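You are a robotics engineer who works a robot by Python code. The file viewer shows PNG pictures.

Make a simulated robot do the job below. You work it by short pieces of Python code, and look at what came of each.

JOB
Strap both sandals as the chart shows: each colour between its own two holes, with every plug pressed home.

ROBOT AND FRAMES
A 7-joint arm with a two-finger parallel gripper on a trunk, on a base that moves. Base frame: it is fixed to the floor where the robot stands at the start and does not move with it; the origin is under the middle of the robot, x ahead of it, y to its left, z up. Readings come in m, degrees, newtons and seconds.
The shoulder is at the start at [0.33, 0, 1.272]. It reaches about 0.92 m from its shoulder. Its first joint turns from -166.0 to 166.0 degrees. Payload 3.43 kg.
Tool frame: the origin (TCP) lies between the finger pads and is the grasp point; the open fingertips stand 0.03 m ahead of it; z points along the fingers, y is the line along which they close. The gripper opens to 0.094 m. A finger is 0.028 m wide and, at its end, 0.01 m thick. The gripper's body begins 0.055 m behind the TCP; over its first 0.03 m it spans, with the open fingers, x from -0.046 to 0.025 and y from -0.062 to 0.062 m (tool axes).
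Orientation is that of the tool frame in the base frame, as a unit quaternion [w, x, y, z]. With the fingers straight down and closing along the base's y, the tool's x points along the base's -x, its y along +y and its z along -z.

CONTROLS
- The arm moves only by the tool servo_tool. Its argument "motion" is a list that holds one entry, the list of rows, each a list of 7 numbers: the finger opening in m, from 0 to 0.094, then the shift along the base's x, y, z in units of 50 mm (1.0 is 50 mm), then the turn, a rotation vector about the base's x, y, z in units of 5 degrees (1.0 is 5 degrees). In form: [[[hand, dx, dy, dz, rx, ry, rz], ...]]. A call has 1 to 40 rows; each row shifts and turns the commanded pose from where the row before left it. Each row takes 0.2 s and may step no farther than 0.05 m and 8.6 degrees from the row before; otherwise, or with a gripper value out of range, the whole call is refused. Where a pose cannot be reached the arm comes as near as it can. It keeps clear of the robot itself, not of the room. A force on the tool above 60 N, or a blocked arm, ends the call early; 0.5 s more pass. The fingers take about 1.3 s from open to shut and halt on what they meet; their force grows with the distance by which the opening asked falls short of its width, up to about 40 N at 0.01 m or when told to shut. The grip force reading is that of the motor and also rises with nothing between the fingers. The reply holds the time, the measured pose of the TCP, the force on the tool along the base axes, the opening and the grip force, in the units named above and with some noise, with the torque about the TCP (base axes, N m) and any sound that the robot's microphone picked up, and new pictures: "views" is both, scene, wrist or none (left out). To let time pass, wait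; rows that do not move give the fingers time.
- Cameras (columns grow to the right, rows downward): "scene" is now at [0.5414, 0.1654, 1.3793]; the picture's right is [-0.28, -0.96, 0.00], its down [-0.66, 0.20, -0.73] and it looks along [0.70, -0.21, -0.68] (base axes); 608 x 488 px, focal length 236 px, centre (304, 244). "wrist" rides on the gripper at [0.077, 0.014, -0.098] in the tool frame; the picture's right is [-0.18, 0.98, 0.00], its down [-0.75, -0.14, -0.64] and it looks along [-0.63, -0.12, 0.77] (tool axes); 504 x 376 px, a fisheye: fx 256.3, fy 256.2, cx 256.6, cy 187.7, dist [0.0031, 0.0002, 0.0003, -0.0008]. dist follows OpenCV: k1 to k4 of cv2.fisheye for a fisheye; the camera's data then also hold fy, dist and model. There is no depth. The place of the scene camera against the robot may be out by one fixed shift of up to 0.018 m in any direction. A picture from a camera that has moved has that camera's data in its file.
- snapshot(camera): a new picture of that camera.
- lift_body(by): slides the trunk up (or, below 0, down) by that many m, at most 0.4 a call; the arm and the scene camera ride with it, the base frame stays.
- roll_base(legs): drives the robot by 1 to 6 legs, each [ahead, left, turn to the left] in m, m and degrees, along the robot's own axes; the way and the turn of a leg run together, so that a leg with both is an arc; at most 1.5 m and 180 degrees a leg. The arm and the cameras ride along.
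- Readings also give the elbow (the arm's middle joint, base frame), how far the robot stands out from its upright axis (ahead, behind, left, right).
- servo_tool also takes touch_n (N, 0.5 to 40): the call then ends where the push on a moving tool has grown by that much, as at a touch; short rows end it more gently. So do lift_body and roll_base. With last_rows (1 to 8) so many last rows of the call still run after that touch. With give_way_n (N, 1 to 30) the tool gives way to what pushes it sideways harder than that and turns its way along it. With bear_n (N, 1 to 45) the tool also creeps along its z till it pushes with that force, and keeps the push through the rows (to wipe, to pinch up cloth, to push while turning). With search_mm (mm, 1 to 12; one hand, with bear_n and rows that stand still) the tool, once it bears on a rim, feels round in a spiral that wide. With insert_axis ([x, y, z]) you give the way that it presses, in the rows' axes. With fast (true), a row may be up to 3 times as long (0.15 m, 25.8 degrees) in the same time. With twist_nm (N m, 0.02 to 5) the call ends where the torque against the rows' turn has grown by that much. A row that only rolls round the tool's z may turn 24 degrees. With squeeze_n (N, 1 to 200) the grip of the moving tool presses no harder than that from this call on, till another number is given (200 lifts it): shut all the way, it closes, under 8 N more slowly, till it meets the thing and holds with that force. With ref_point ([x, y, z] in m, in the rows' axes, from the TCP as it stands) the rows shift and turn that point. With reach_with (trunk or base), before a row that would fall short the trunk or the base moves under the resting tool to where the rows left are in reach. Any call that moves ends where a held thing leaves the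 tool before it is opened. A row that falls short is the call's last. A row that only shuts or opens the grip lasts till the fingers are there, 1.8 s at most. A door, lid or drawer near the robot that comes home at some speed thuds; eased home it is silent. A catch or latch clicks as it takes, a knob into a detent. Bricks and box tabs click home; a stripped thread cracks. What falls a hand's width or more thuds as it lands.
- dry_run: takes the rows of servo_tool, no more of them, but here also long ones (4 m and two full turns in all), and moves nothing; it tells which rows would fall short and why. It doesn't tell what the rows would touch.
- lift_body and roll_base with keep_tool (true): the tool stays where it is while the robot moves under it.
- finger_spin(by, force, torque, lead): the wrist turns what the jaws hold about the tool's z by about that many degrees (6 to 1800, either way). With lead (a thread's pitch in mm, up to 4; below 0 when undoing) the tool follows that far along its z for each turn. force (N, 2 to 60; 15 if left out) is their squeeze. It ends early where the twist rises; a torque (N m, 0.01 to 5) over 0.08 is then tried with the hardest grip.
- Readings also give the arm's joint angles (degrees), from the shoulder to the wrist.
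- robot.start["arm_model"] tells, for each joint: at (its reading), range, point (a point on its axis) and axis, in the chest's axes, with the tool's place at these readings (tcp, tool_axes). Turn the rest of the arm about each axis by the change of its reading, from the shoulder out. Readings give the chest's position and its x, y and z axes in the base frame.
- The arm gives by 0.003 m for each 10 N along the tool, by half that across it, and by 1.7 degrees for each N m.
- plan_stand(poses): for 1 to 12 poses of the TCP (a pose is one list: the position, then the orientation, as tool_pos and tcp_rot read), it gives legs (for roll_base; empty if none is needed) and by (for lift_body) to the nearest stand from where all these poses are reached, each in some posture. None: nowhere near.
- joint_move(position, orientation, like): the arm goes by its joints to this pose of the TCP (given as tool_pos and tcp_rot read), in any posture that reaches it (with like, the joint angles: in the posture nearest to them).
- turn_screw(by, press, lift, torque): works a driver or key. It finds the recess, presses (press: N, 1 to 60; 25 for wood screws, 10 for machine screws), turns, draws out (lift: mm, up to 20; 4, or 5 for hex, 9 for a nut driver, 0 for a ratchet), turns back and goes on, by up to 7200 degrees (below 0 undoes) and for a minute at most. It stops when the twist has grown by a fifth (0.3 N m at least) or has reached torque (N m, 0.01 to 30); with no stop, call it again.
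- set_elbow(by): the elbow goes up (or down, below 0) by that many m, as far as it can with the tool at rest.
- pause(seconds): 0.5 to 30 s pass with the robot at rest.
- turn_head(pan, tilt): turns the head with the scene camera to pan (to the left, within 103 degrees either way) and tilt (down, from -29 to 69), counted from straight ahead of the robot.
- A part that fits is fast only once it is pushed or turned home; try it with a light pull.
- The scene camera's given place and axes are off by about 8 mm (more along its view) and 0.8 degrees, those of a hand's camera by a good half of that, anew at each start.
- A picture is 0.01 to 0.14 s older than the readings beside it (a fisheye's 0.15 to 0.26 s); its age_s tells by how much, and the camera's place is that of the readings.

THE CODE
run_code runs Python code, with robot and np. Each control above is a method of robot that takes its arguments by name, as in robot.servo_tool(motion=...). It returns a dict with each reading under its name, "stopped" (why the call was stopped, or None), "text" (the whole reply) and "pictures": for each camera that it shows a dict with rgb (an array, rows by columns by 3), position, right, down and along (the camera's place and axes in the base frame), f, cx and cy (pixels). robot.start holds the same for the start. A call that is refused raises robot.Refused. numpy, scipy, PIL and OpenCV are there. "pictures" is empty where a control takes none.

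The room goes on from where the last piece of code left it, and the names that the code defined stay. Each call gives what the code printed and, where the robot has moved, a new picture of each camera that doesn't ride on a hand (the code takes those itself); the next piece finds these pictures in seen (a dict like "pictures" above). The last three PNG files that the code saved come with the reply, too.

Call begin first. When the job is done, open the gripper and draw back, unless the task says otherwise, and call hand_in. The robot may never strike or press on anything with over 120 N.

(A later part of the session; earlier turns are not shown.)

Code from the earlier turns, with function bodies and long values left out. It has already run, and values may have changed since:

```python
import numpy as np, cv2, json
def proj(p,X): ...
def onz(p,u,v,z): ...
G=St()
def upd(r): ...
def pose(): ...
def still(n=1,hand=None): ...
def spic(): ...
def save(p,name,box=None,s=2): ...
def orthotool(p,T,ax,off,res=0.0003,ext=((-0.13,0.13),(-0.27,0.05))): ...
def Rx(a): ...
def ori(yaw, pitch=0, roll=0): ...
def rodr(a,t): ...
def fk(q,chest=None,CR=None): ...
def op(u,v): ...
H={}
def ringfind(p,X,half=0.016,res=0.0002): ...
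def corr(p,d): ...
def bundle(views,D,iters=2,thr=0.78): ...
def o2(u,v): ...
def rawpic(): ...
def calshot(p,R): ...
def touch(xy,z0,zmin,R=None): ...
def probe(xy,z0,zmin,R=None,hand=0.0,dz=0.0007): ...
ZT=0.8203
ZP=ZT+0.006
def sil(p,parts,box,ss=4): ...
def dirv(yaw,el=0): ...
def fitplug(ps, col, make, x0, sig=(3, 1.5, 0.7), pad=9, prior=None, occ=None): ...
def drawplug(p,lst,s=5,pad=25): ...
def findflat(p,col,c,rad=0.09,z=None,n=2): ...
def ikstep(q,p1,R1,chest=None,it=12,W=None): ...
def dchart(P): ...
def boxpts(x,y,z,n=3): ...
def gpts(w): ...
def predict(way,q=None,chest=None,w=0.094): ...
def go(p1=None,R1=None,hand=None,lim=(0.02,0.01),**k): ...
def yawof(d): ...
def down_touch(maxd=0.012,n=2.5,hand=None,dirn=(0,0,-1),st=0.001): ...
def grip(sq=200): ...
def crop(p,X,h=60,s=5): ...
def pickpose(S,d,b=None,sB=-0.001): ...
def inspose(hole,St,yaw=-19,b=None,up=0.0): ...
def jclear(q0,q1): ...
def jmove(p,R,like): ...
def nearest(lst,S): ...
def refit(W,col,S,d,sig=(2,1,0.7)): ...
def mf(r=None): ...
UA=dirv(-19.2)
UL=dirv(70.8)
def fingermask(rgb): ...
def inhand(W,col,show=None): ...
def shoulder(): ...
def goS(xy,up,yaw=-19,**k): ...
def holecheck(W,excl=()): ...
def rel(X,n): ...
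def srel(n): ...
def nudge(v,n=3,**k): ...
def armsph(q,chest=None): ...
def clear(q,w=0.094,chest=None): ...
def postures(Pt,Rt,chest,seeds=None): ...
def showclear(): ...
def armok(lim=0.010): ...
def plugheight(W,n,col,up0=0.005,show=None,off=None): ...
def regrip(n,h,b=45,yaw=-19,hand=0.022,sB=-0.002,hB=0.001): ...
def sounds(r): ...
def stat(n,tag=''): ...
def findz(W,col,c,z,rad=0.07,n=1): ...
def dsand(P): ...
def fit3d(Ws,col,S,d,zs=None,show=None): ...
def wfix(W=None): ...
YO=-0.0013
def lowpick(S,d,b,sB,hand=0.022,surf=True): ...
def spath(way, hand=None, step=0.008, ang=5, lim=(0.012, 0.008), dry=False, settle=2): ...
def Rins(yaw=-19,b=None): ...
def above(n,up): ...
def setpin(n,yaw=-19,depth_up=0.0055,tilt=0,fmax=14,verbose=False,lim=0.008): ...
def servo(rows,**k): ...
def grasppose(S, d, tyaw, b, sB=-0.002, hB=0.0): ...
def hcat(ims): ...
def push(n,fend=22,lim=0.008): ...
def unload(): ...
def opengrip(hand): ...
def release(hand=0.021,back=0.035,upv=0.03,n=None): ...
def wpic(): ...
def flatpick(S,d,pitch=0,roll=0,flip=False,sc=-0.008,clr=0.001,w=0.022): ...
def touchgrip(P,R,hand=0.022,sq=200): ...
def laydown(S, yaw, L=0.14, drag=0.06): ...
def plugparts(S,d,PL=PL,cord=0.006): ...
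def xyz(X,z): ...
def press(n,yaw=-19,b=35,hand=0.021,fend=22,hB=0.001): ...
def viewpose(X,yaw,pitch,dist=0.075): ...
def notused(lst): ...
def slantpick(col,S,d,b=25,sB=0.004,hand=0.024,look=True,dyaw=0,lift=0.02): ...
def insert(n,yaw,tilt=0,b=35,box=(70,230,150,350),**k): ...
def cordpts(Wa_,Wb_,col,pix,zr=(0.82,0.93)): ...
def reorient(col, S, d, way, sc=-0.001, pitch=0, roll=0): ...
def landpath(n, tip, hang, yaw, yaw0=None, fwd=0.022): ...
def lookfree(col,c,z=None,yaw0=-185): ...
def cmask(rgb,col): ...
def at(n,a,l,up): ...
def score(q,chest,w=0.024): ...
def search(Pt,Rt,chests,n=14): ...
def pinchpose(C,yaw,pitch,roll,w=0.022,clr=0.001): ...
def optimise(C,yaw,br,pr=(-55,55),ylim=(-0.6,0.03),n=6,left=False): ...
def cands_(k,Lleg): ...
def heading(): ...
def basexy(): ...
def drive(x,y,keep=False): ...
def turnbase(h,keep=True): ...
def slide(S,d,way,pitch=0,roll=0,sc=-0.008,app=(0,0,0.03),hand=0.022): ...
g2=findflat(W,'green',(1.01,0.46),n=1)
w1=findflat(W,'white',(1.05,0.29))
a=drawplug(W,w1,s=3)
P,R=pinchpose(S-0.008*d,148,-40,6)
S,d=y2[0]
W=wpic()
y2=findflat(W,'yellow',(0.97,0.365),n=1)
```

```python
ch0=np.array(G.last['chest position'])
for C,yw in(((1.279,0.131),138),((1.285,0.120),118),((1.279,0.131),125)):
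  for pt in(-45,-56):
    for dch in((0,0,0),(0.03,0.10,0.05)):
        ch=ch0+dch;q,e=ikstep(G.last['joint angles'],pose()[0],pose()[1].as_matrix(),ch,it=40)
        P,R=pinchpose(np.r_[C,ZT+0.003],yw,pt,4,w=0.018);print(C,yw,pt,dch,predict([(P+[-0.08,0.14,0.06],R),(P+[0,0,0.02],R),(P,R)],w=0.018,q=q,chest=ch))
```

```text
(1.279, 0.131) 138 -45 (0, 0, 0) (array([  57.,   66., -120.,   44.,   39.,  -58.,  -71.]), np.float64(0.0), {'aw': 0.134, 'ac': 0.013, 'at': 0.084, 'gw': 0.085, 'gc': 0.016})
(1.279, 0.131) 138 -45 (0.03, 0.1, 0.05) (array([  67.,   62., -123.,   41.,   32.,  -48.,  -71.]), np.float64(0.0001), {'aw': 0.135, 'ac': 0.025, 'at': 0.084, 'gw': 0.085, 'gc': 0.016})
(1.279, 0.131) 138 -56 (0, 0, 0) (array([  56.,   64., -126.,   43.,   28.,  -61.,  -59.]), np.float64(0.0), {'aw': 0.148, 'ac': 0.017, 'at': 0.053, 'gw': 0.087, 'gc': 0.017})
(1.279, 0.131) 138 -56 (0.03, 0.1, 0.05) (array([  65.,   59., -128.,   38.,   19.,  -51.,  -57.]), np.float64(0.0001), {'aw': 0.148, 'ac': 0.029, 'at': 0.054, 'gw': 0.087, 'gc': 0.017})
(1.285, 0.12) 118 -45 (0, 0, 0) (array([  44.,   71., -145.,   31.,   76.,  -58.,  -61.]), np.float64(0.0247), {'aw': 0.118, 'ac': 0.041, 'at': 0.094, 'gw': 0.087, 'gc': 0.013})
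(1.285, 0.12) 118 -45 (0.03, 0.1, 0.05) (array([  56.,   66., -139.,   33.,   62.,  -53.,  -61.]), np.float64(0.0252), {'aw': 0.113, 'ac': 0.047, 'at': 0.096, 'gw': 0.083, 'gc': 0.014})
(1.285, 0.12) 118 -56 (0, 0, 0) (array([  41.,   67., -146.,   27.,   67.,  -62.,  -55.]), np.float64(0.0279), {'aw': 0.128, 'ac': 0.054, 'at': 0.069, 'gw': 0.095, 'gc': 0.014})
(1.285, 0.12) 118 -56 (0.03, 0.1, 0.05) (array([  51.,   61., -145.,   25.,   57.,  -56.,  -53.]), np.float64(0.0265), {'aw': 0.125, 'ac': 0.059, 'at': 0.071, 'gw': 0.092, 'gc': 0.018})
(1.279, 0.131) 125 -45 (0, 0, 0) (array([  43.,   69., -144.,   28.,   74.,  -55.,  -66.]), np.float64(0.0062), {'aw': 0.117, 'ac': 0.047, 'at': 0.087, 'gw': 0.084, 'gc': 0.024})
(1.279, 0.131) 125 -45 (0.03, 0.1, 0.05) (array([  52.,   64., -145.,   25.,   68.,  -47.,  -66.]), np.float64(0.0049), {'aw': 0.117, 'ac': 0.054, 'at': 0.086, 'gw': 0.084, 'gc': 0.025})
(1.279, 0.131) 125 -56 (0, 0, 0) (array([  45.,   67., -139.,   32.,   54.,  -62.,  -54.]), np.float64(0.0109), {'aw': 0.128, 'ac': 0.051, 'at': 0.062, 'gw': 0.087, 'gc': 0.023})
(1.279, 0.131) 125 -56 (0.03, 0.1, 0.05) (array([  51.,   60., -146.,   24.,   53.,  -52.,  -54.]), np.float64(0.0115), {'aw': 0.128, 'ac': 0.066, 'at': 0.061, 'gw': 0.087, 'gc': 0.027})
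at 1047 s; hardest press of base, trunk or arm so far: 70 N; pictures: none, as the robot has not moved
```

```python
b=basexy();go([1.05,0.38,0.97],ori(150,-35),quiet=True);drive(b[0]+0.045,b[1]+0.03)
C=np.array([1.280,0.130,ZT+0.003]);P,R=pinchpose(C,126,-50,3,w=0.018)
print(predict([(P+[-0.08,0.14,0.06],R),(P+[-0.01,0.02,0.03],R),(P,R)],w=0.018))
go(P+[-0.08,0.14,0.06],R,hand=0.03,quiet=True);showclear()
go(P+[-0.012,0.025,0.03],R,hand=0.018,step=0.015,quiet=True);showclear()
W=wpic();im=W['rgb'].copy();u=proj(W,C);im=cv2.resize(im,None,fx=2,fy=2);cv2.drawMarker(im,(int(u[0]*2+0.5),int(u[1]*2+0.5)),(255,0,255),cv2.MARKER_CROSS,10,1);save(im,'a.png',s=1)
```

```text
base [0.3497 0.0334] 40.5 None
(array([  63.,   67., -123.,   54.,   34.,  -71.,  -56.]), np.float64(0.0001), {'aw': 0.125, 'ac': 0.016, 'at': 0.075, 'gw': 0.085, 'gc': 0.025})
{'aw': 0.203, 'ac': 0.108, 'at': 0.136, 'gw': 0.158, 'gc': 0.094} [61.7, 69.9, -117.6, 82.9, 34.0, -97.4, -45.9] elbow [0.9306, 0.154, 1.1768]
{'aw': 0.139, 'ac': 0.036, 'at': 0.105, 'gw': 0.099, 'gc': 0.037} [65.5, 69.5, -121.1, 65.4, 33.3, -78.6, -55.0] elbow [0.9207, 0.1324, 1.1735]
at 1055 s; hardest press of base, trunk or arm so far: 70 N; pictures: scene, a.png
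```

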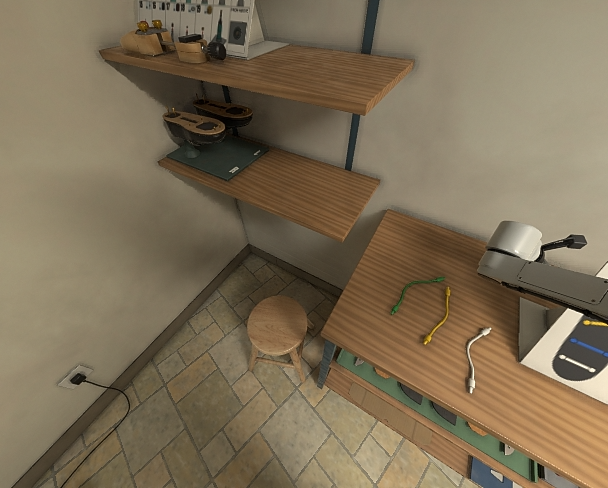

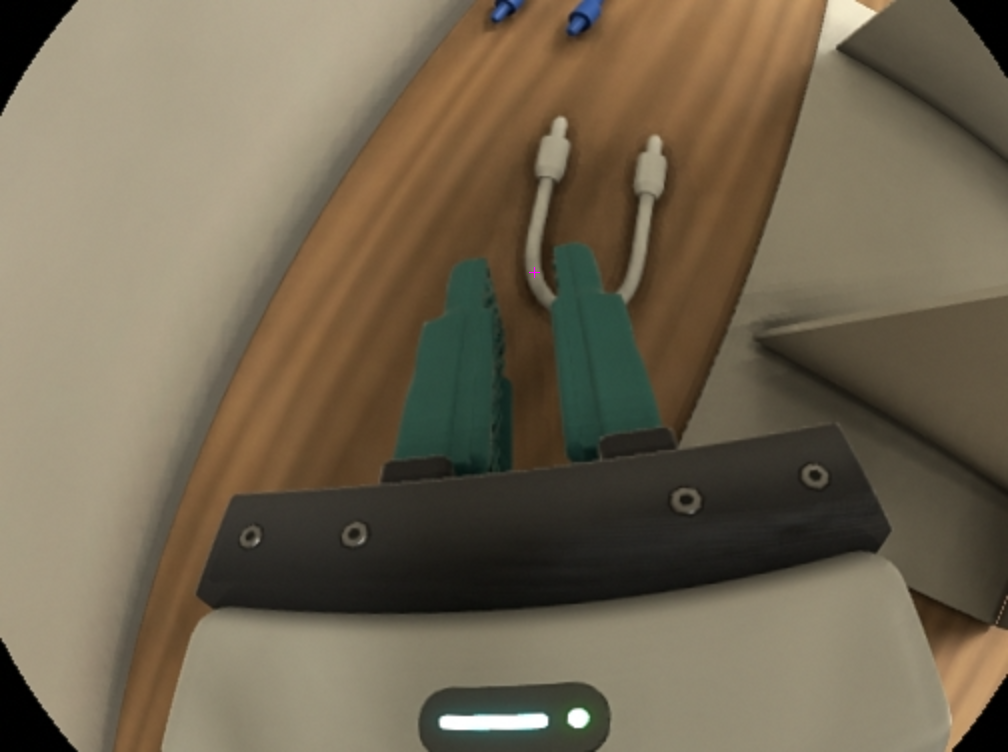

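```python
b=basexy();drive(b[0]-0.025,b[1]+0.01,keep=True);showclear()
C=np.array([1.2835,0.124,ZT+0.003])
for yw,ro in((126,3),(121,3),(118,4)):
    P,R=pinchpose(C,yw,-50,ro,w=0.016);print(yw,predict([(P+[0,0,0.015],R),(P,R)],w=0.016))
```

```text
base [0.3259 0.0431] 40.5 None
{'aw': 0.137, 'ac': 0.047, 'at': 0.105, 'gw': 0.098, 'gc': 0.038} [62.0, 68.9, -120.3, 56.3, 35.5, -73.7, -58.6] elbow [0.9042, 0.1641, 1.1685]
126 (array([  57.,   65., -122.,   40.,   38.,  -64.,  -62.]), np.float64(0.0002), {'aw': 0.122, 'ac': 0.027, 'at': 0.073, 'gw': 0.082, 'gc': 0.025})
121 (array([  50.,   63., -121.,   27.,   45.,  -63.,  -65.]), np.float64(0.0001), {'aw': 0.114, 'ac': 0.038, 'at': 0.072, 'gw': 0.081, 'gc': 0.029})
118 (array([  45.,   68., -145.,   28.,   71.,  -60.,  -60.]), np.float64(0.0066), {'aw': 0.107, 'ac': 0.056, 'at': 0.078, 'gw': 0.077, 'gc': 0.028})
at 1056 s; hardest press of base, trunk or arm so far: 70 N; pictures: scene
```

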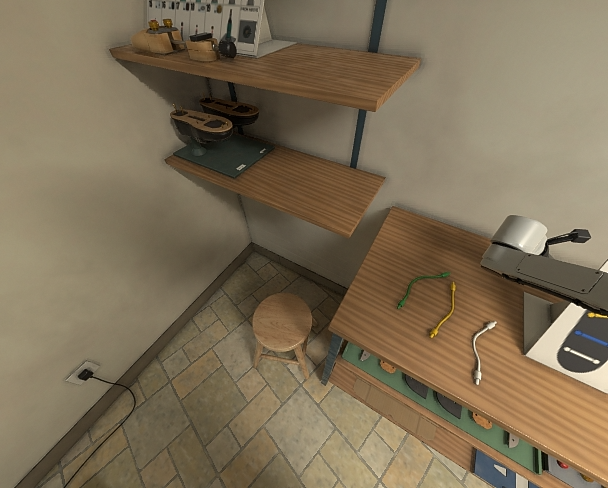

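```python
P,R=pinchpose(C,124,-50,3,w=0.016)
go(P+[0,0,0.014],R,hand=0.016,step=0.008,quiet=True);showclear()
touchgrip(P,R,hand=0.016,sq=14);showclear()
w=G.last['gripper_width'];assert 0.002<w<0.0075,w
go(P+[-0.02,0.05,0.012],R,step=0.008,quiet=True)
go(P+[-0.07,0.16,0.03],R,step=0.012,quiet=True)
go(P+[-0.14,0.19,0.15],ori(126,-30),step=0.015,quiet=True);print(G.last['gripper_width'])
W=wpic();A=spic();save(hcat([cv2.resize(W['rgb'][40:260,130:400],None,fx=2,fy=2),crop(A,pose()[0]-[0,0,0.05],55,4)]),'a.png',s=1)
```

```text
{'aw': 0.117, 'ac': 0.029, 'at': 0.088, 'gw': 0.082, 'gc': 0.026} [57.4, 66.1, -120.1, 41.0, 39.1, -66.3, -63.1] elbow [0.9061, 0.1914, 1.1526]
touch err [ 0.9896 -0.4021 -0.7537] [-1.74  0.42  3.68]
w 0.0047
{'aw': 0.117, 'ac': 0.034, 'at': 0.072, 'gw': 0.082, 'gc': 0.028} [54.1, 63.7, -120.2, 34.0, 40.1, -62.6, -63.7] elbow [0.9016, 0.2126, 1.1391]
0.0047
at 1078 s; hardest press of base, trunk or arm so far: 70 N; pictures: scene, a.png
```

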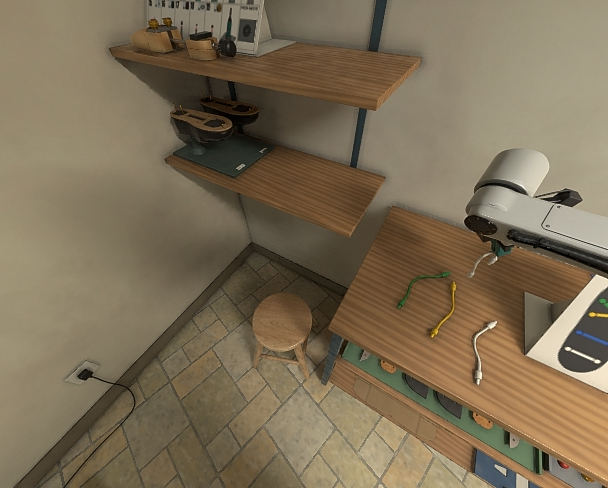

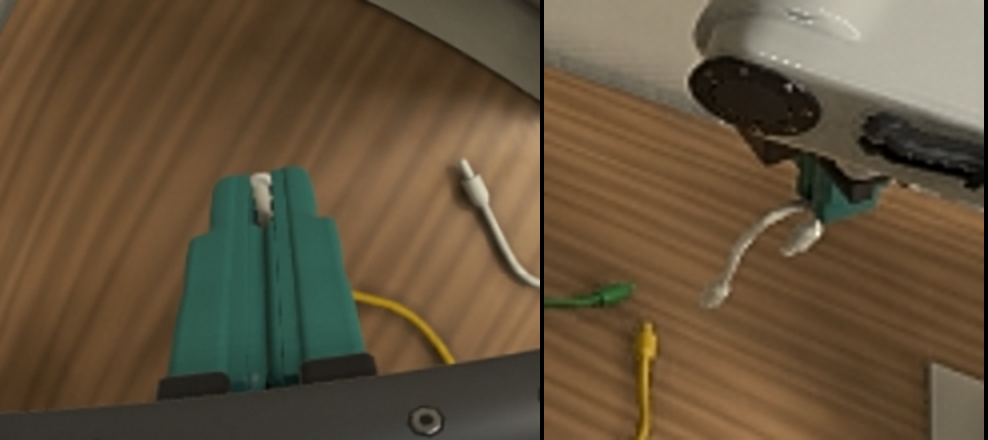

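```python
go([1.05,0.33,1.08],ori(120,-10),quiet=True,step=0.02)
drive(0.30,0.0,keep=True);turnbase(0);showclear();print(pose()[0])
drive(0.17,0.0);print(pose()[0])
R=ori(90,0)
go([0.92,0.16,0.97],R,quiet=True,step=0.02);servo(still(4))
go([0.92,0.13,0.93],R,quiet=True,step=0.008)
go([0.92,0.04,0.857],R,quiet=True,step=0.008);go([0.92,0.025,0.855],R,quiet=True,step=0.005);showclear()
opengrip(0.016);go([0.92,0.025,0.90],quiet=True,step=0.01);opengrip(0.06);go([0.92,0.10,0.92],quiet=True)
W=wpic();save(W,'a.png',s=1.5);w2=findflat(W,'white',(0.92,0.07),rad=0.12)
```

```text
base [ 0.2997 -0.0008] 40.5 None
base [ 0.2995 -0.0013] 0.4 None
{'aw': 0.3, 'ac': 0.167, 'at': 0.345, 'gw': 0.292, 'gc': 0.145} [2.8, 82.3, -89.2, 104.6, 79.8, -102.1, -18.5] elbow [0.9974, 0.0237, 1.2685]
[1.0452 0.3349 1.0822]
base [0.1694 0.0006] 0.3 None
[0.9176 0.3344 1.0819]
{'aw': 0.408, 'ac': 0.105, 'at': 0.121, 'gw': 0.418, 'gc': 0.07} [52.2, 68.1, -118.4, 114.1, 57.8, -75.3, -18.1] elbow [0.7344, -0.2427, 1.1628]
white [0.9926 0.1148 0.8263] yaw 31.2 sc 0.79 e 0.045
white [0.9525 0.0401 0.8263] yaw -45.4 sc 0.62 e 0.211
at 1108 s; hardest press of base, trunk or arm so far: 70 N; pictures: scene, a.png
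```

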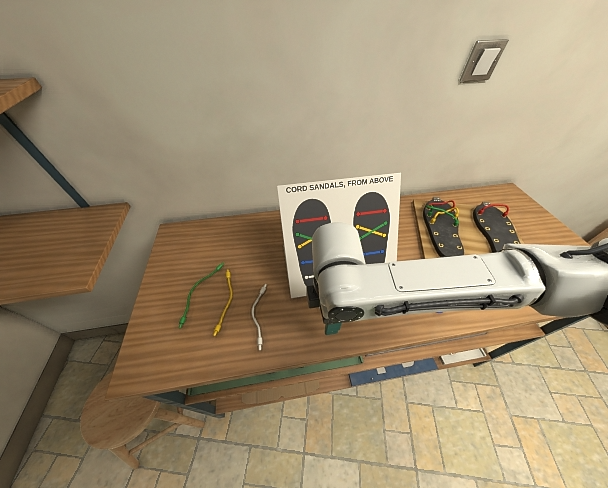

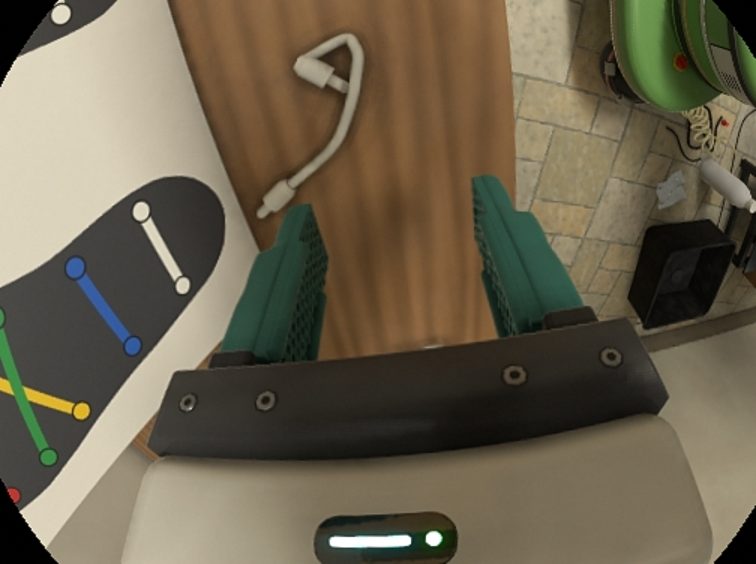

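```python
go([0.93,0.3,1.05],ori(140,0),quiet=True)
drive(0.30,0.0)
S,d=g2[0]
slantpick('green',S,d,b=25);showclear()
spath([(np.array([1.03,0.43,0.93]),ori(165,20)),(np.array([1.04,0.40,1.10]),ori(160,5))],step=0.012)
A=spic();save(hcat(G.ims+[crop(A,shoulder()-[0,0,0.1],60,3)]),'a.png',s=1)
```

```text
base [0.3016 0.0004] 0.2 None
refit [ 1.7226 -0.2209  0.0847] e 0.026
refit [-1.395   0.4478  0.1008] e 0.055
touch: err mm [-0.1088 -1.3684 -0.6059] along -0.2 [-4.17 -2.16  5.67]
grip w 0.0106 along -0.7 [-0.26  1.36  4.02]
St [-8.6462 -1.3    33.5891] b 25.0
{'aw': 0.238, 'ac': 0.12, 'at': 0.126, 'gw': 0.237, 'gc': 0.216} [-18.8, 65.9, -89.3, 57.1, 94.6, -78.7, -94.6] elbow [0.9364, 0.1473, 1.1673]
at 1134 s; hardest press of base, trunk or arm so far: 70 N; pictures: scene, a.png
```

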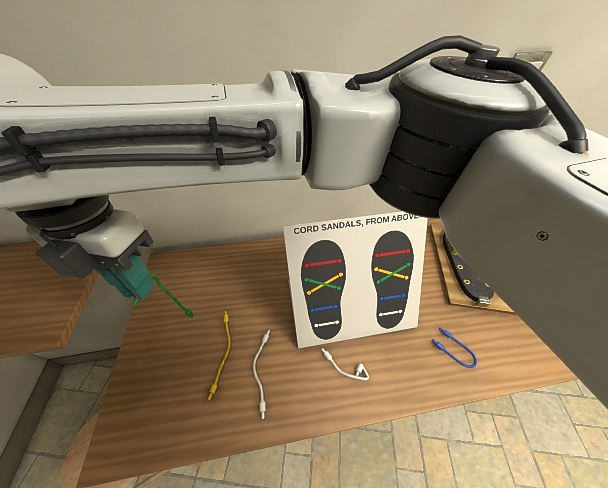

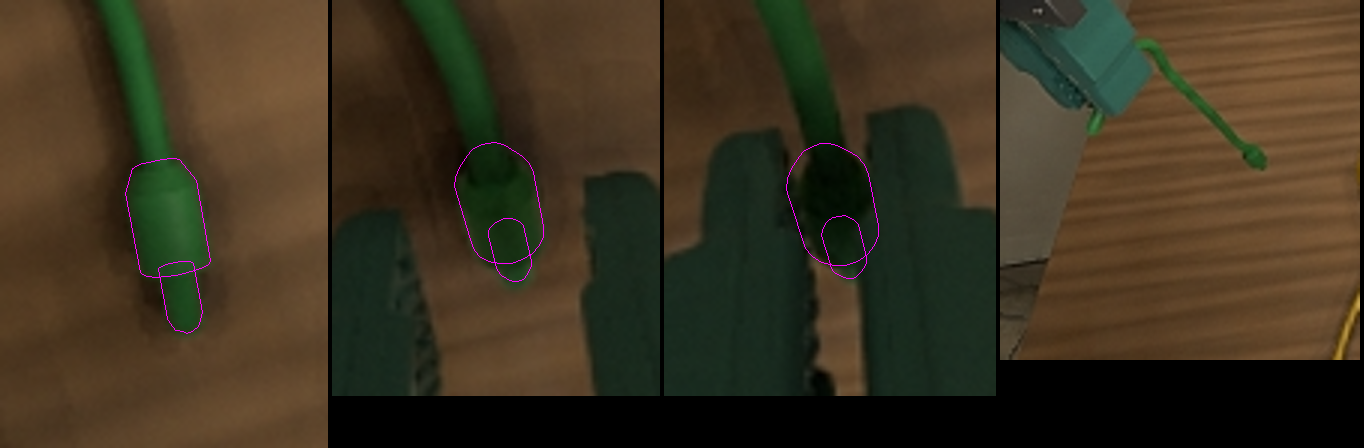

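```python
def trunk(z,keep=False):
    r=upd(robot.lift_body(by=float(z-G.last['chest position'][2]),keep_tool=keep));return r
spath([(np.array([1.0,0.25,1.15]),ori(160,0))],step=0.02)
drive(0.18,0.0)
spath([(np.array([0.97,0.0,1.15]),ori(160,0))],step=0.02)
drive(0.18,-0.55);drive(0.31,-0.55);trunk(1.23);print(shoulder());showclear()
s0=at('R2r',-100,-100,135);e=above('R2r',0.026);print(s0)
way=[(xyz(s0+0.06*UA,1.04),ori(-199,-20)),(s0,Rins(-25))]
for yw in(-19,-30,-38):
    print(yw,spath(way+[(e,Rins(yw)),(above('R2r',0.005),Rins(yw))],dry=True))
```

```text
base [ 0.1788 -0.0001] 0.2 None
base [ 0.1799 -0.5463] 0.3 None
base [ 0.3152 -0.5493] 0.3 None
[ 1.1046 -0.5443  1.0552]
{'aw': 0.22, 'ac': 0.386, 'at': 0.316, 'gw': 0.181, 'gc': 0.361} [52.2, 90.1, -79.6, 120.8, 95.4, -98.8, -90.9] elbow [0.9032, -0.8144, 1.2405]
[ 1.0192 -0.6333  0.9867]
-19 (array([ 114.,   12., -139.,  116.,  -40.,  -61., -127.]), np.float64(0.0401), {'aw': 0.226, 'ac': 0.29, 'at': 0.019, 'gw': 0.185, 'gc': 0.343})
-30 (array([ 114.,    6., -138.,  110.,  -50.,  -68., -121.]), np.float64(0.0401), {'aw': 0.226, 'ac': 0.252, 'at': 0.008, 'gw': 0.185, 'gc': 0.323})
-38 (array([ 120.,    0., -143.,  106.,  -57.,  -72., -117.]), np.float64(0.0401), {'aw': 0.226, 'ac': 0.226, 'at': 0.004, 'gw': 0.185, 'gc': 0.312})
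at 1151 s; hardest press of base, trunk or arm so far: 70 N; pictures: scene
```

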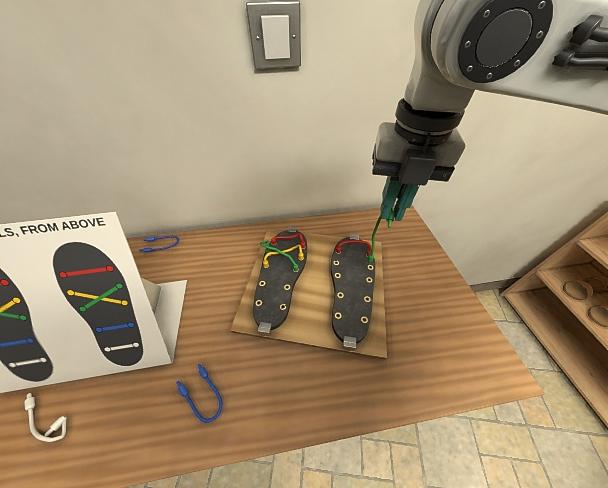

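```python
spath([(np.array([1.06,-0.62,1.07]),ori(-199,0))],step=0.015)
drive(0.14,-0.48,keep=True);showclear()
way=[(xyz(s0+0.03*UA,1.04),ori(-199,-25)),(s0,Rins(-25))]
for yw in(-10,-19,-30,-38):
    print(yw,spath(way+[(e,Rins(yw)),(above('R2r',0.005),Rins(yw))],dry=True))
```

```text
base [ 0.14  -0.481] 0.4 None
{'aw': 0.265, 'ac': 0.451, 'at': 0.335, 'gw': 0.223, 'gc': 0.444} [48.5, 94.6, -82.7, 82.7, 93.7, -97.7, -126.3] elbow [0.7476, -0.7322, 1.2586]
-10 (array([  57.,   65., -116.,   91.,  -14.,  -51.,  -79.]), np.float64(0.0001), {'aw': 0.284, 'ac': 0.366, 'at': 0.036, 'gw': 0.234, 'gc': 0.361})
-19 (array([  52.,   64., -115.,   91.,  -11.,  -63.,  -77.]), np.float64(0.0001), {'aw': 0.284, 'ac': 0.334, 'at': 0.034, 'gw': 0.233, 'gc': 0.343})
-30 (array([  46.,   63., -113.,   88.,   -7.,  -75.,  -73.]), np.float64(0.0001), {'aw': 0.284, 'ac': 0.294, 'at': 0.022, 'gw': 0.231, 'gc': 0.323})
-38 (array([  42.,   62., -110.,   84.,   -4.,  -82.,  -71.]), np.float64(0.0002), {'aw': 0.284, 'ac': 0.266, 'at': 0.019, 'gw': 0.23, 'gc': 0.312})
at 1158 s; hardest press of base, trunk or arm so far: 70 N; pictures: scene
```

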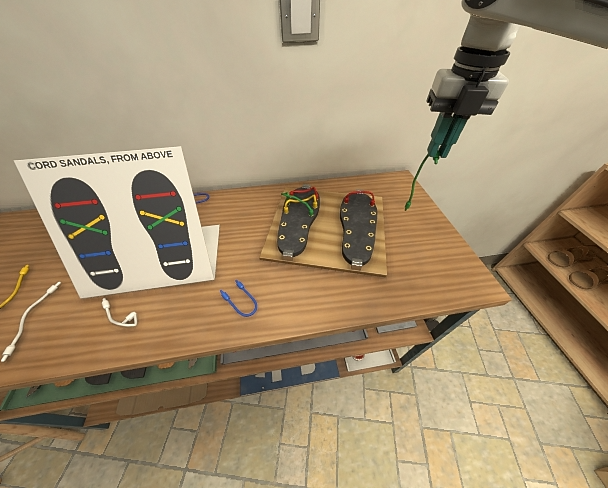

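```python
spath(way,step=0.01);servo(still(6))
A=spic();a=crop(A,shoulder()-[0,0,0.07],50,5)
spath([(at('R2r',-12,-16,42),Rins(-26)),(e,Rins(-26))],step=0.006);showclear()
W=wpic();save(hcat([a,cv2.resize(W['rgb'][50:260,150:420],None,fx=3,fy=3)]),'a.png',s=1)
```

```text
{'aw': 0.322, 'ac': 0.31, 'at': 0.039, 'gw': 0.232, 'gc': 0.328} [48.9, 64.0, -112.2, 90.8, -7.2, -71.8, -76.5] elbow [0.7103, -0.7001, 1.0563]
at 1171 s; hardest press of base, trunk or arm so far: 70 N; pictures: scene, a.png
```

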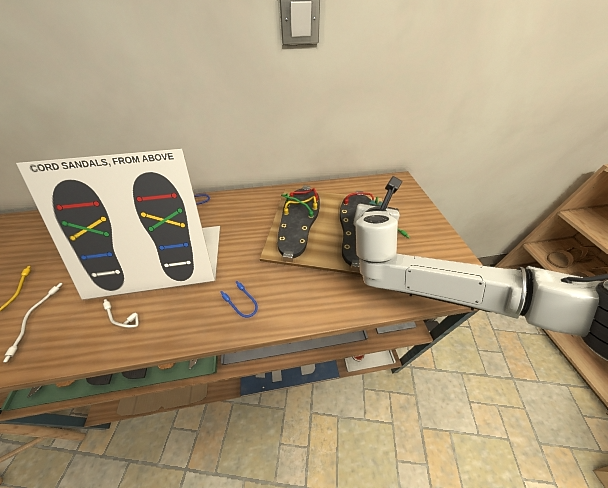

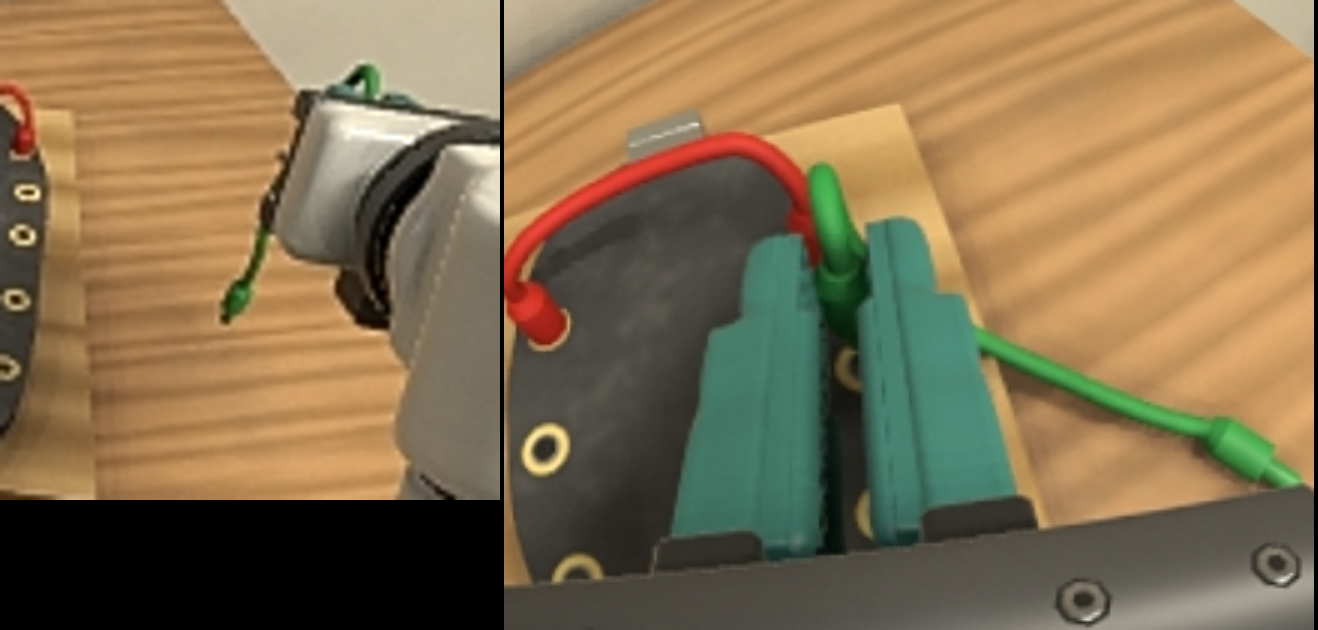

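```python
print(insert('R2r',-24,tilt=1,box=(50,240,190,420)))
```

```text
rings 3 [-0.1537  0.9032  0.    ] [0.0689 0.2453 0.    ]
15.4/0 13.2/0 11.4/1 11.4/1 9.7/3 6.5/3 7.1/5 6.6/6 6.2/7 6.0/8 5.7/10 4.9/11
set S [ 0.7 -0.1  4.9] F [-1.84  0.04 11.1 ] w 0.0106   
{'aw': 0.324, 'ac': 0.314, 'at': 0.027, 'gw': 0.232, 'gc': 0.332} [49.5, 62.9, -113.6, 88.6, -9.3, -67.9, -75.8] elbow [0.709, -0.6997, 1.0458]
5.3/3 5.4/8 5.3/9 2.8/10 1.2/9 SNAP 1.0/11 0.9/13 0.9/17 0.8/21 0.2/22
pressed S [-0.7  1.2  0.2] F [-0.58  1.53 22.07] w 0.0107   
snap True
opened S [-0.9  0.6  1.4] F [-0.33 -0.36 -0.48] w 0.0206   
True
at 1210 s; hardest press of base, trunk or arm so far: 70 N; pictures: scene, a.png
```

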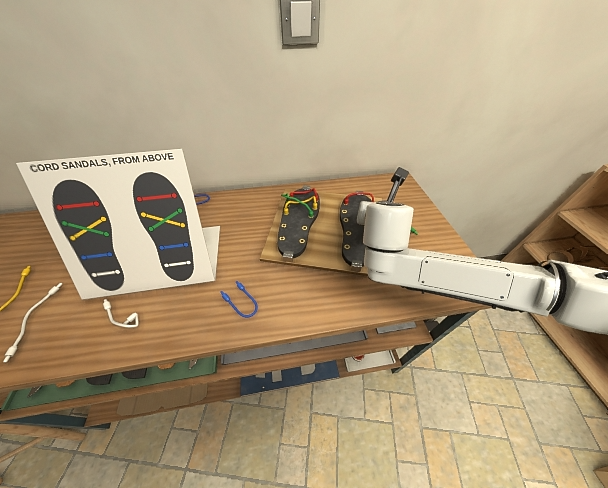

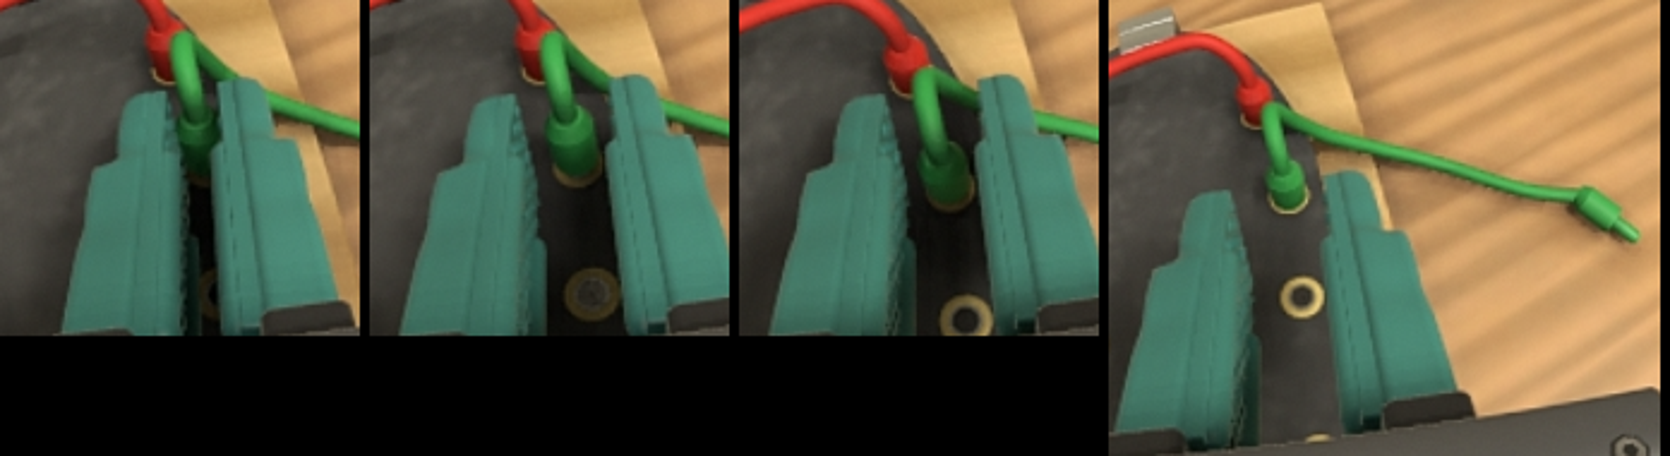

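```python
def travel_out(hand=0.05):
    p=pose()[0];go(p+[0,0,0.07],hand=hand,quiet=True)
    b=basexy();go([b[0]+0.81,b[1]-0.02,1.08],ori(160,0),quiet=True)
def fetch(col,S,d,bx=0.27):
    travel_out();trunk(1.31)
    b=basexy()
    if b[0]>0.17: drive(0.15,b[1])
    drive(0.15,0.0);go([0.93,0.22,1.08],ori(160,0),quiet=True)
    if bx>0.16: drive(bx,0.0)
    slantpick(col,S,d,b=25);showclear()
    s=shoulder();spath([(s+[0.03,-0.02,0.09],ori(yawof(d),20)),(np.array([s[0]+0.04,s[1]-0.03,1.07]),ori(160,5))],step=0.012)
    A=spic();save(hcat(G.ims+[crop(A,shoulder()-[0,0,0.1],60,3)]),'a.png',s=1)
def comeback(y,x,z=1.23):
    spath([(np.array([shoulder()[0],0.22,1.15]),ori(160,0))],step=0.02)
    if basexy()[0]>0.18: drive(0.17,0.0)
    spath([(np.array([0.96,0.0,1.15]),ori(160,0))],step=0.02)
    drive(0.17,y)
    if abs(x-0.17)>0.015: drive(x,y)
    trunk(z);print(shoulder());showclear()
fetch('yellow',*y2[0])
```

```text
base [0.151  0.0103] 0.0 None
!! go: err 0.0052 0.41 None
base [ 0.2686 -0.0007] 0.0 None
refit [ 0.6952 -1.0975 -0.1189] e 0.026
refit [-0.0349  1.109  -0.2598] e 0.057
touch: err mm [ 1.6047 -0.5652 -0.3059] along -1.7 [0.75 2.09 2.39]
grip w 0.0106 along -1.5 [-0.17 -1.72  4.21]
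St [-9.4404 -1.3    34.0429] b 24.9
{'aw': 0.275, 'ac': 0.108, 'at': 0.126, 'gw': 0.275, 'gc': 0.11} [2.3, 62.3, -92.7, 83.6, 87.5, -80.6, -82.9] elbow [0.9312, 0.0206, 1.1323]
at 1243 s; hardest press of base, trunk or arm so far: 70 N; pictures: scene, a.png
```

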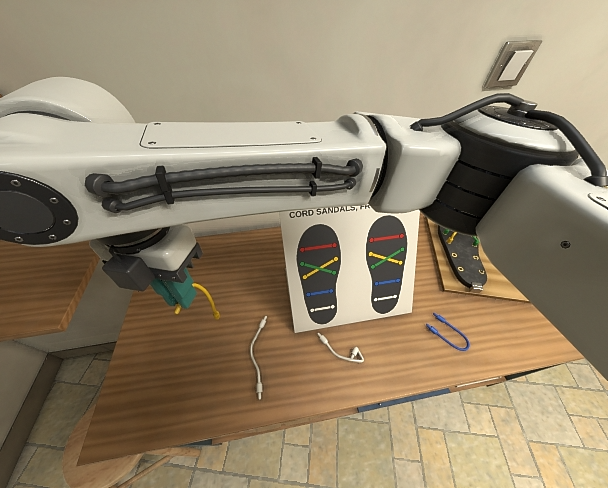

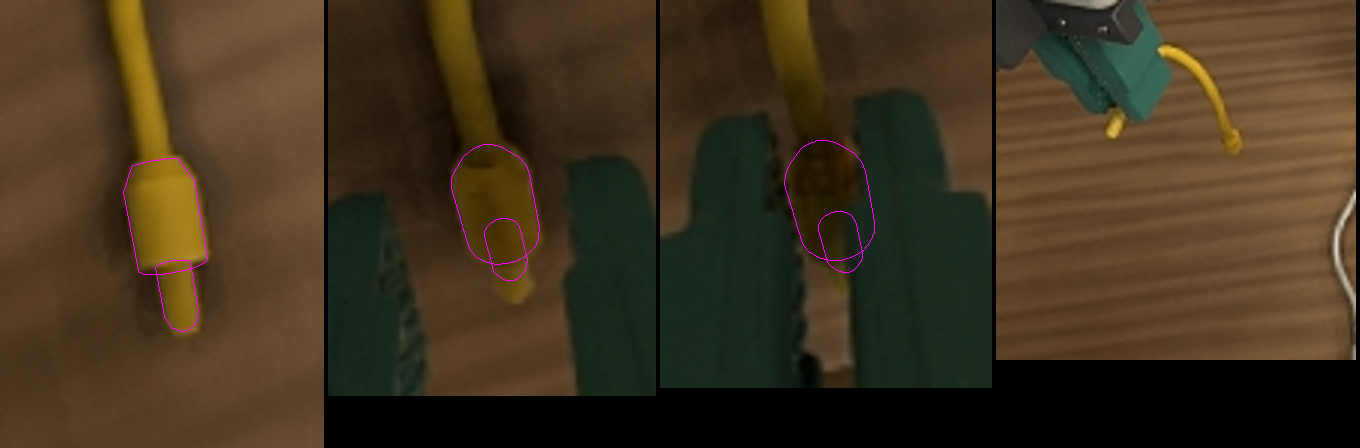

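```python
def sideview(col,name='a.png'):
    upd(robot.turn_head(pan=0,tilt=30));A=spic();c=A['position']
    f=dirv(0,-22);Sx=c+0.17*f
    R=ori(90,0)
    spath([(np.array([Sx[0]+0.03,Sx[1],Sx[2]-0.10]),ori(110,0)),(Sx,R)],step=0.02);servo(still(5))
    A=spic();p,R=pose()
    im=orthotool(A,(p,R),'x',0.0,res=0.0001,ext=((-0.045,0.045),(-0.005,0.06)))
    save(im,name,s=1);return A,(p,R)
A,T=sideview('yellow');showclear()
```

```text
{'aw': 0.349, 'ac': 0.407, 'at': 0.48, 'gw': 0.359, 'gc': 0.326} [28.6, 117.0, -59.6, 107.4, 126.5, -107.2, 1.8] elbow [0.8968, -0.1238, 1.4932]
at 1250 s; hardest press of base, trunk or arm so far: 70 N; pictures: scene, a.png
```

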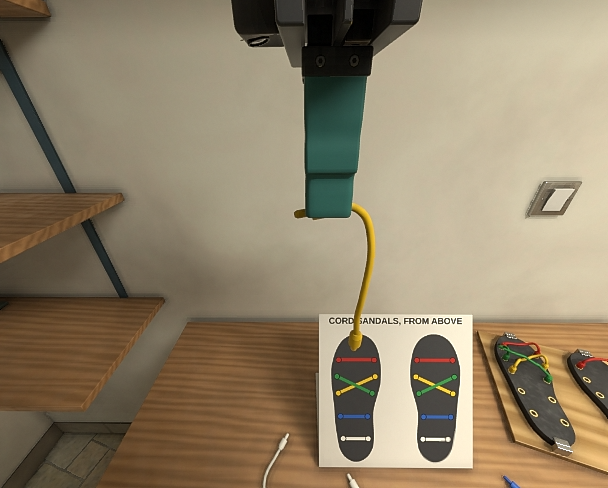

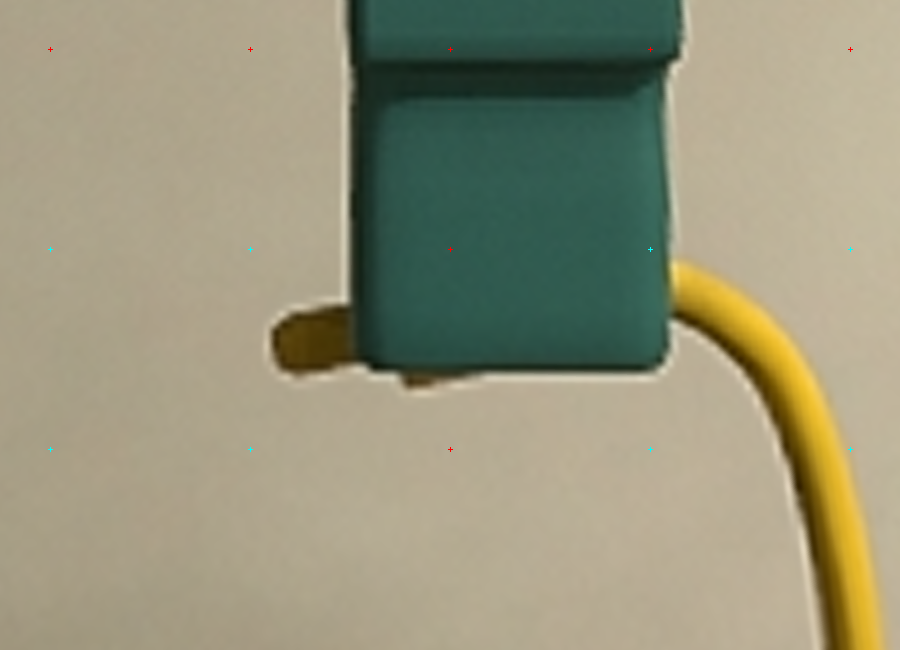

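```python
b_=np.radians(13);G.dt=np.array([-np.cos(b_),0,np.sin(b_)]);G.St=np.array([-0.0105,YO,0.0305])
def relay(S,yaw,pitch,L=0.16,drag=0.11):
    d=dirv(yaw);R=ori(yaw,pitch)
    spath([(xyz(S-drag*d,ZT+L+0.03),ori(yaw,min(pitch,5)))],step=0.015);servo(still(4))
    spath([(xyz(S-0.01*d,ZT+0.03),R),(xyz(S,ZT+0.016),R)],step=0.008)
    r=down_touch(0.016,2.5);opengrip(0.024);go(pose()[0]+[0,0,0.03],quiet=True,step=0.008)
spath([(np.array([0.98,0.30,1.12]),ori(140,0))],step=0.02)
upd(robot.turn_head(pan=-10,tilt=50))
Sx=np.array([0.95,0.39,ZP]);relay(Sx,165,16)
def lookflat(col,S,d,back=0.05):
    go(S+0.022*d+[0,0,0.062],ori(yawof(d),-8),hand=0.06,quiet=True);Wa_=wpic();S,d=nearest(findflat(Wa_,col,S,n=2,rad=0.06),S)
    go(S-0.02*d+[0,0,0.06],ori(yawof(d),22),quiet=True);Wb_=wpic()
    y0=yawof(d)
    def mk(x):
        el=3*x[3];dd=dirv(y0+3*x[2],el);zs=0.006*np.cos(np.radians(el))+max(0,0.014*np.sin(np.radians(el)))
        return np.array([S[0]+x[0]*1e-3,S[1]+x[1]*1e-3,S[2]-0.006+zs]),dd
    x,e=fitplug([Wa_,Wb_],col,mk,np.zeros(4),sig=(2,1,0.7));S2,d2=mk(x);print('lookflat',S2,'yaw %.1f el %.1f e %.3f'%(yawof(d2),3*x[3],e))
    G.lims=[drawplug(w,[(S2,d2)],pad=25,s=4) for w in(Wa_,Wb_)];return S2,d2
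S,d=lookflat('yellow',Sx,dirv(165));save(hcat(G.lims),'a.png',s=1.5)
```

```text
yellow [0.95   0.392  0.8263] yaw 167.0 sc 0.77 e 0.035
yellow [0.9676 0.3879 0.8263] yaw -13.7 sc 0.52 e 0.128
lookflat [0.9505 0.3915 0.8263] yaw 166.4 el -4.3 e 0.053
at 1274 s; hardest press of base, trunk or arm so far: 70 N; pictures: scene, a.png
```

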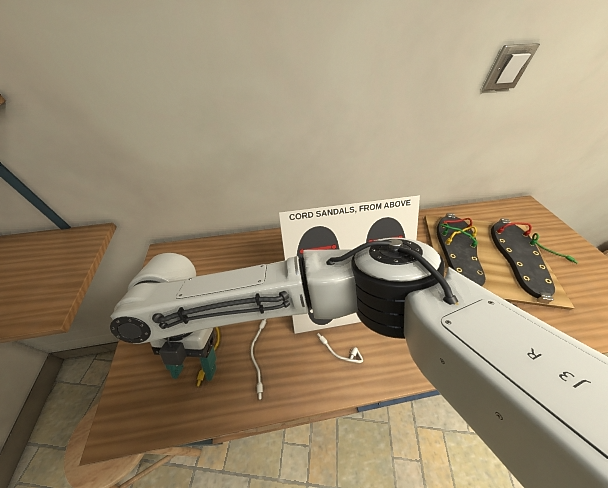

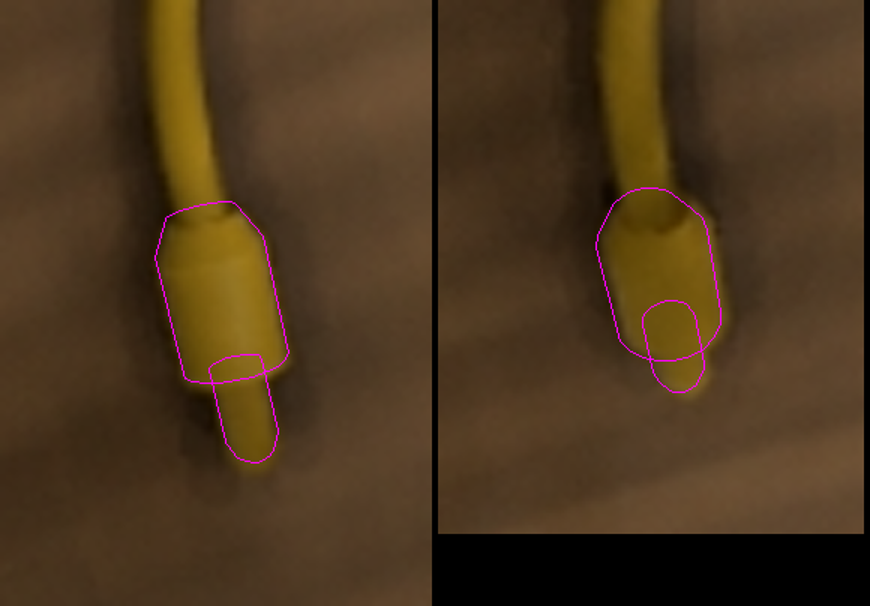

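```python
slantpick('yellow',xyz(S,ZP),dirv(yawof(d)),b=24,look=False);ims=G.ims[1:]
s=shoulder();spath([(s+[0.03,-0.02,0.09],ori(yawof(d),20)),(np.array([s[0]+0.04,s[1]-0.03,1.07]),ori(160,5))],step=0.012)
A,T=sideview('yellow','b.png');save(hcat(ims),'a.png',s=1);print(G.St,G.b)
```

```text
refit [-0.2817 -1.727   0.3418] e 0.046
touch: err mm [ 0.3572  1.141  -0.5007] along -0.1 [-0.85 -0.81  3.45]
grip w 0.0102 along 1.0 [-0.33 -1.1   4.11]
St [-7.631  -1.3    32.2419] b 23.8
[-0.0075 -0.0013  0.0326] 23.84536861353512
at 1299 s; hardest press of base, trunk or arm so far: 70 N; pictures: scene, b.png, a.png
```

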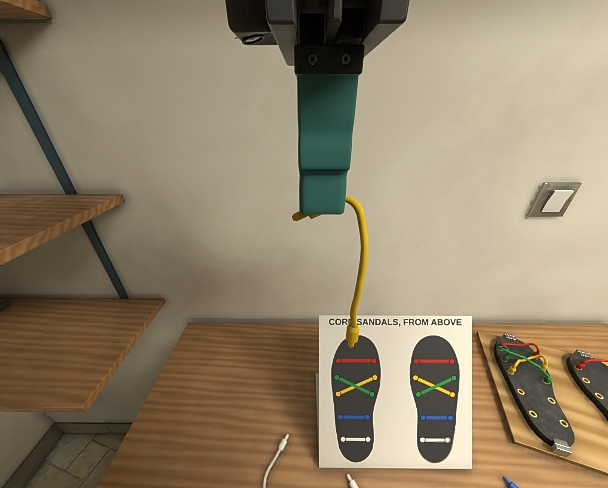

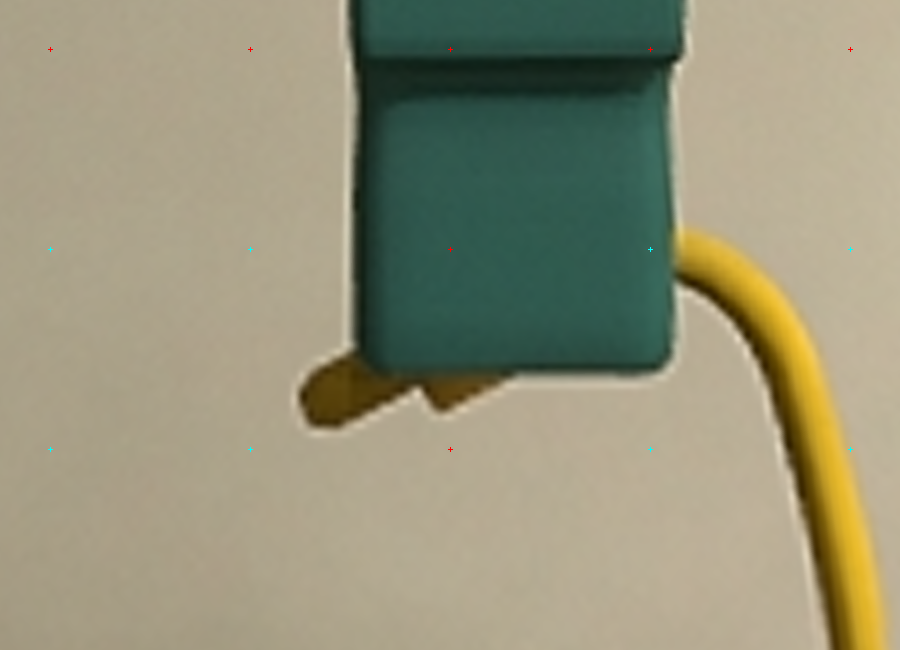

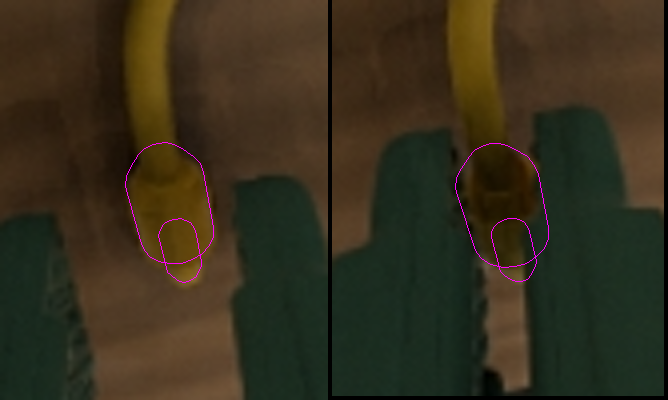

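```python
G.b=25.5;b_=np.radians(G.b);G.dt=np.array([-np.cos(b_),0,np.sin(b_)])
spath([(np.array([0.98,0.2,1.2]),ori(130,0))],step=0.02)
upd(robot.turn_head(pan=-10,tilt=50))
comeback(-0.46,0.19)
lp=landpath('R2l',H['R2l']-0.085*UA-0.052*UL,0.112,-30,yaw0=-19)
pre=[(xyz(lp[0][0]+0.02*UA,1.06),ori(-199,-20))]
for yw in(-30,-38):
    print(spath(pre+lp+[(above('R2l',0.018),Rins(yw)),(above('R2l',0.005),Rins(yw))],dry=True))
```

```text
base [ 0.1682 -0.0002] 0.0 None
base [ 0.1688 -0.4574] -0.2 None
base [ 0.1892 -0.46  ] -0.2 None
[ 0.9799 -0.4632  1.0682]
{'aw': 0.346, 'ac': 0.35, 'at': 0.329, 'gw': 0.308, 'gc': 0.324} [52.4, 91.9, -79.0, 121.0, 97.1, -98.6, -90.5] elbow [0.7743, -0.735, 1.2493]
(array([  39.,   67., -119.,   91.,   -1.,  -83.,  -64.]), np.float64(0.0002), {'aw': 0.29, 'ac': 0.211, 'at': 0.036, 'gw': 0.204, 'gc': 0.246})
(array([  34.,   65., -116.,   87.,    2.,  -90.,  -63.]), np.float64(0.0002), {'aw': 0.28, 'ac': 0.184, 'at': 0.038, 'gw': 0.203, 'gc': 0.237})
at 1316 s; hardest press of base, trunk or arm so far: 70 N; pictures: scene
```

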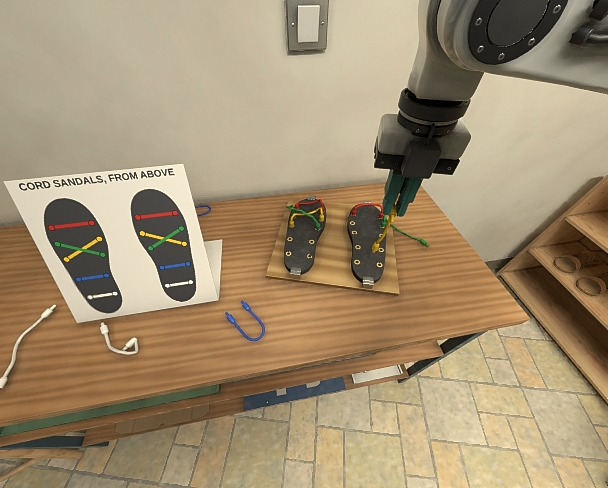

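```python
spath(pre+lp[:1],step=0.012);servo(still(6))
spath(lp[1:],step=0.006)
spath([(above('R2l',0.019)-0.008*UL,Rins(-37)),(above('R2l',0.019),Rins(-37))],step=0.004,ang=4);showclear()
W=wpic();save(W,'a.png',box=(130,60,410,260),s=3.5)
```

```text
{'aw': 0.28, 'ac': 0.19, 'at': 0.052, 'gw': 0.202, 'gc': 0.238} [35.5, 67.0, -115.1, 90.4, 2.8, -90.5, -64.4] elbow [0.8102, -0.631, 1.0704]
at 1331 s; hardest press of base, trunk or arm so far: 70 N; pictures: scene, a.png
```

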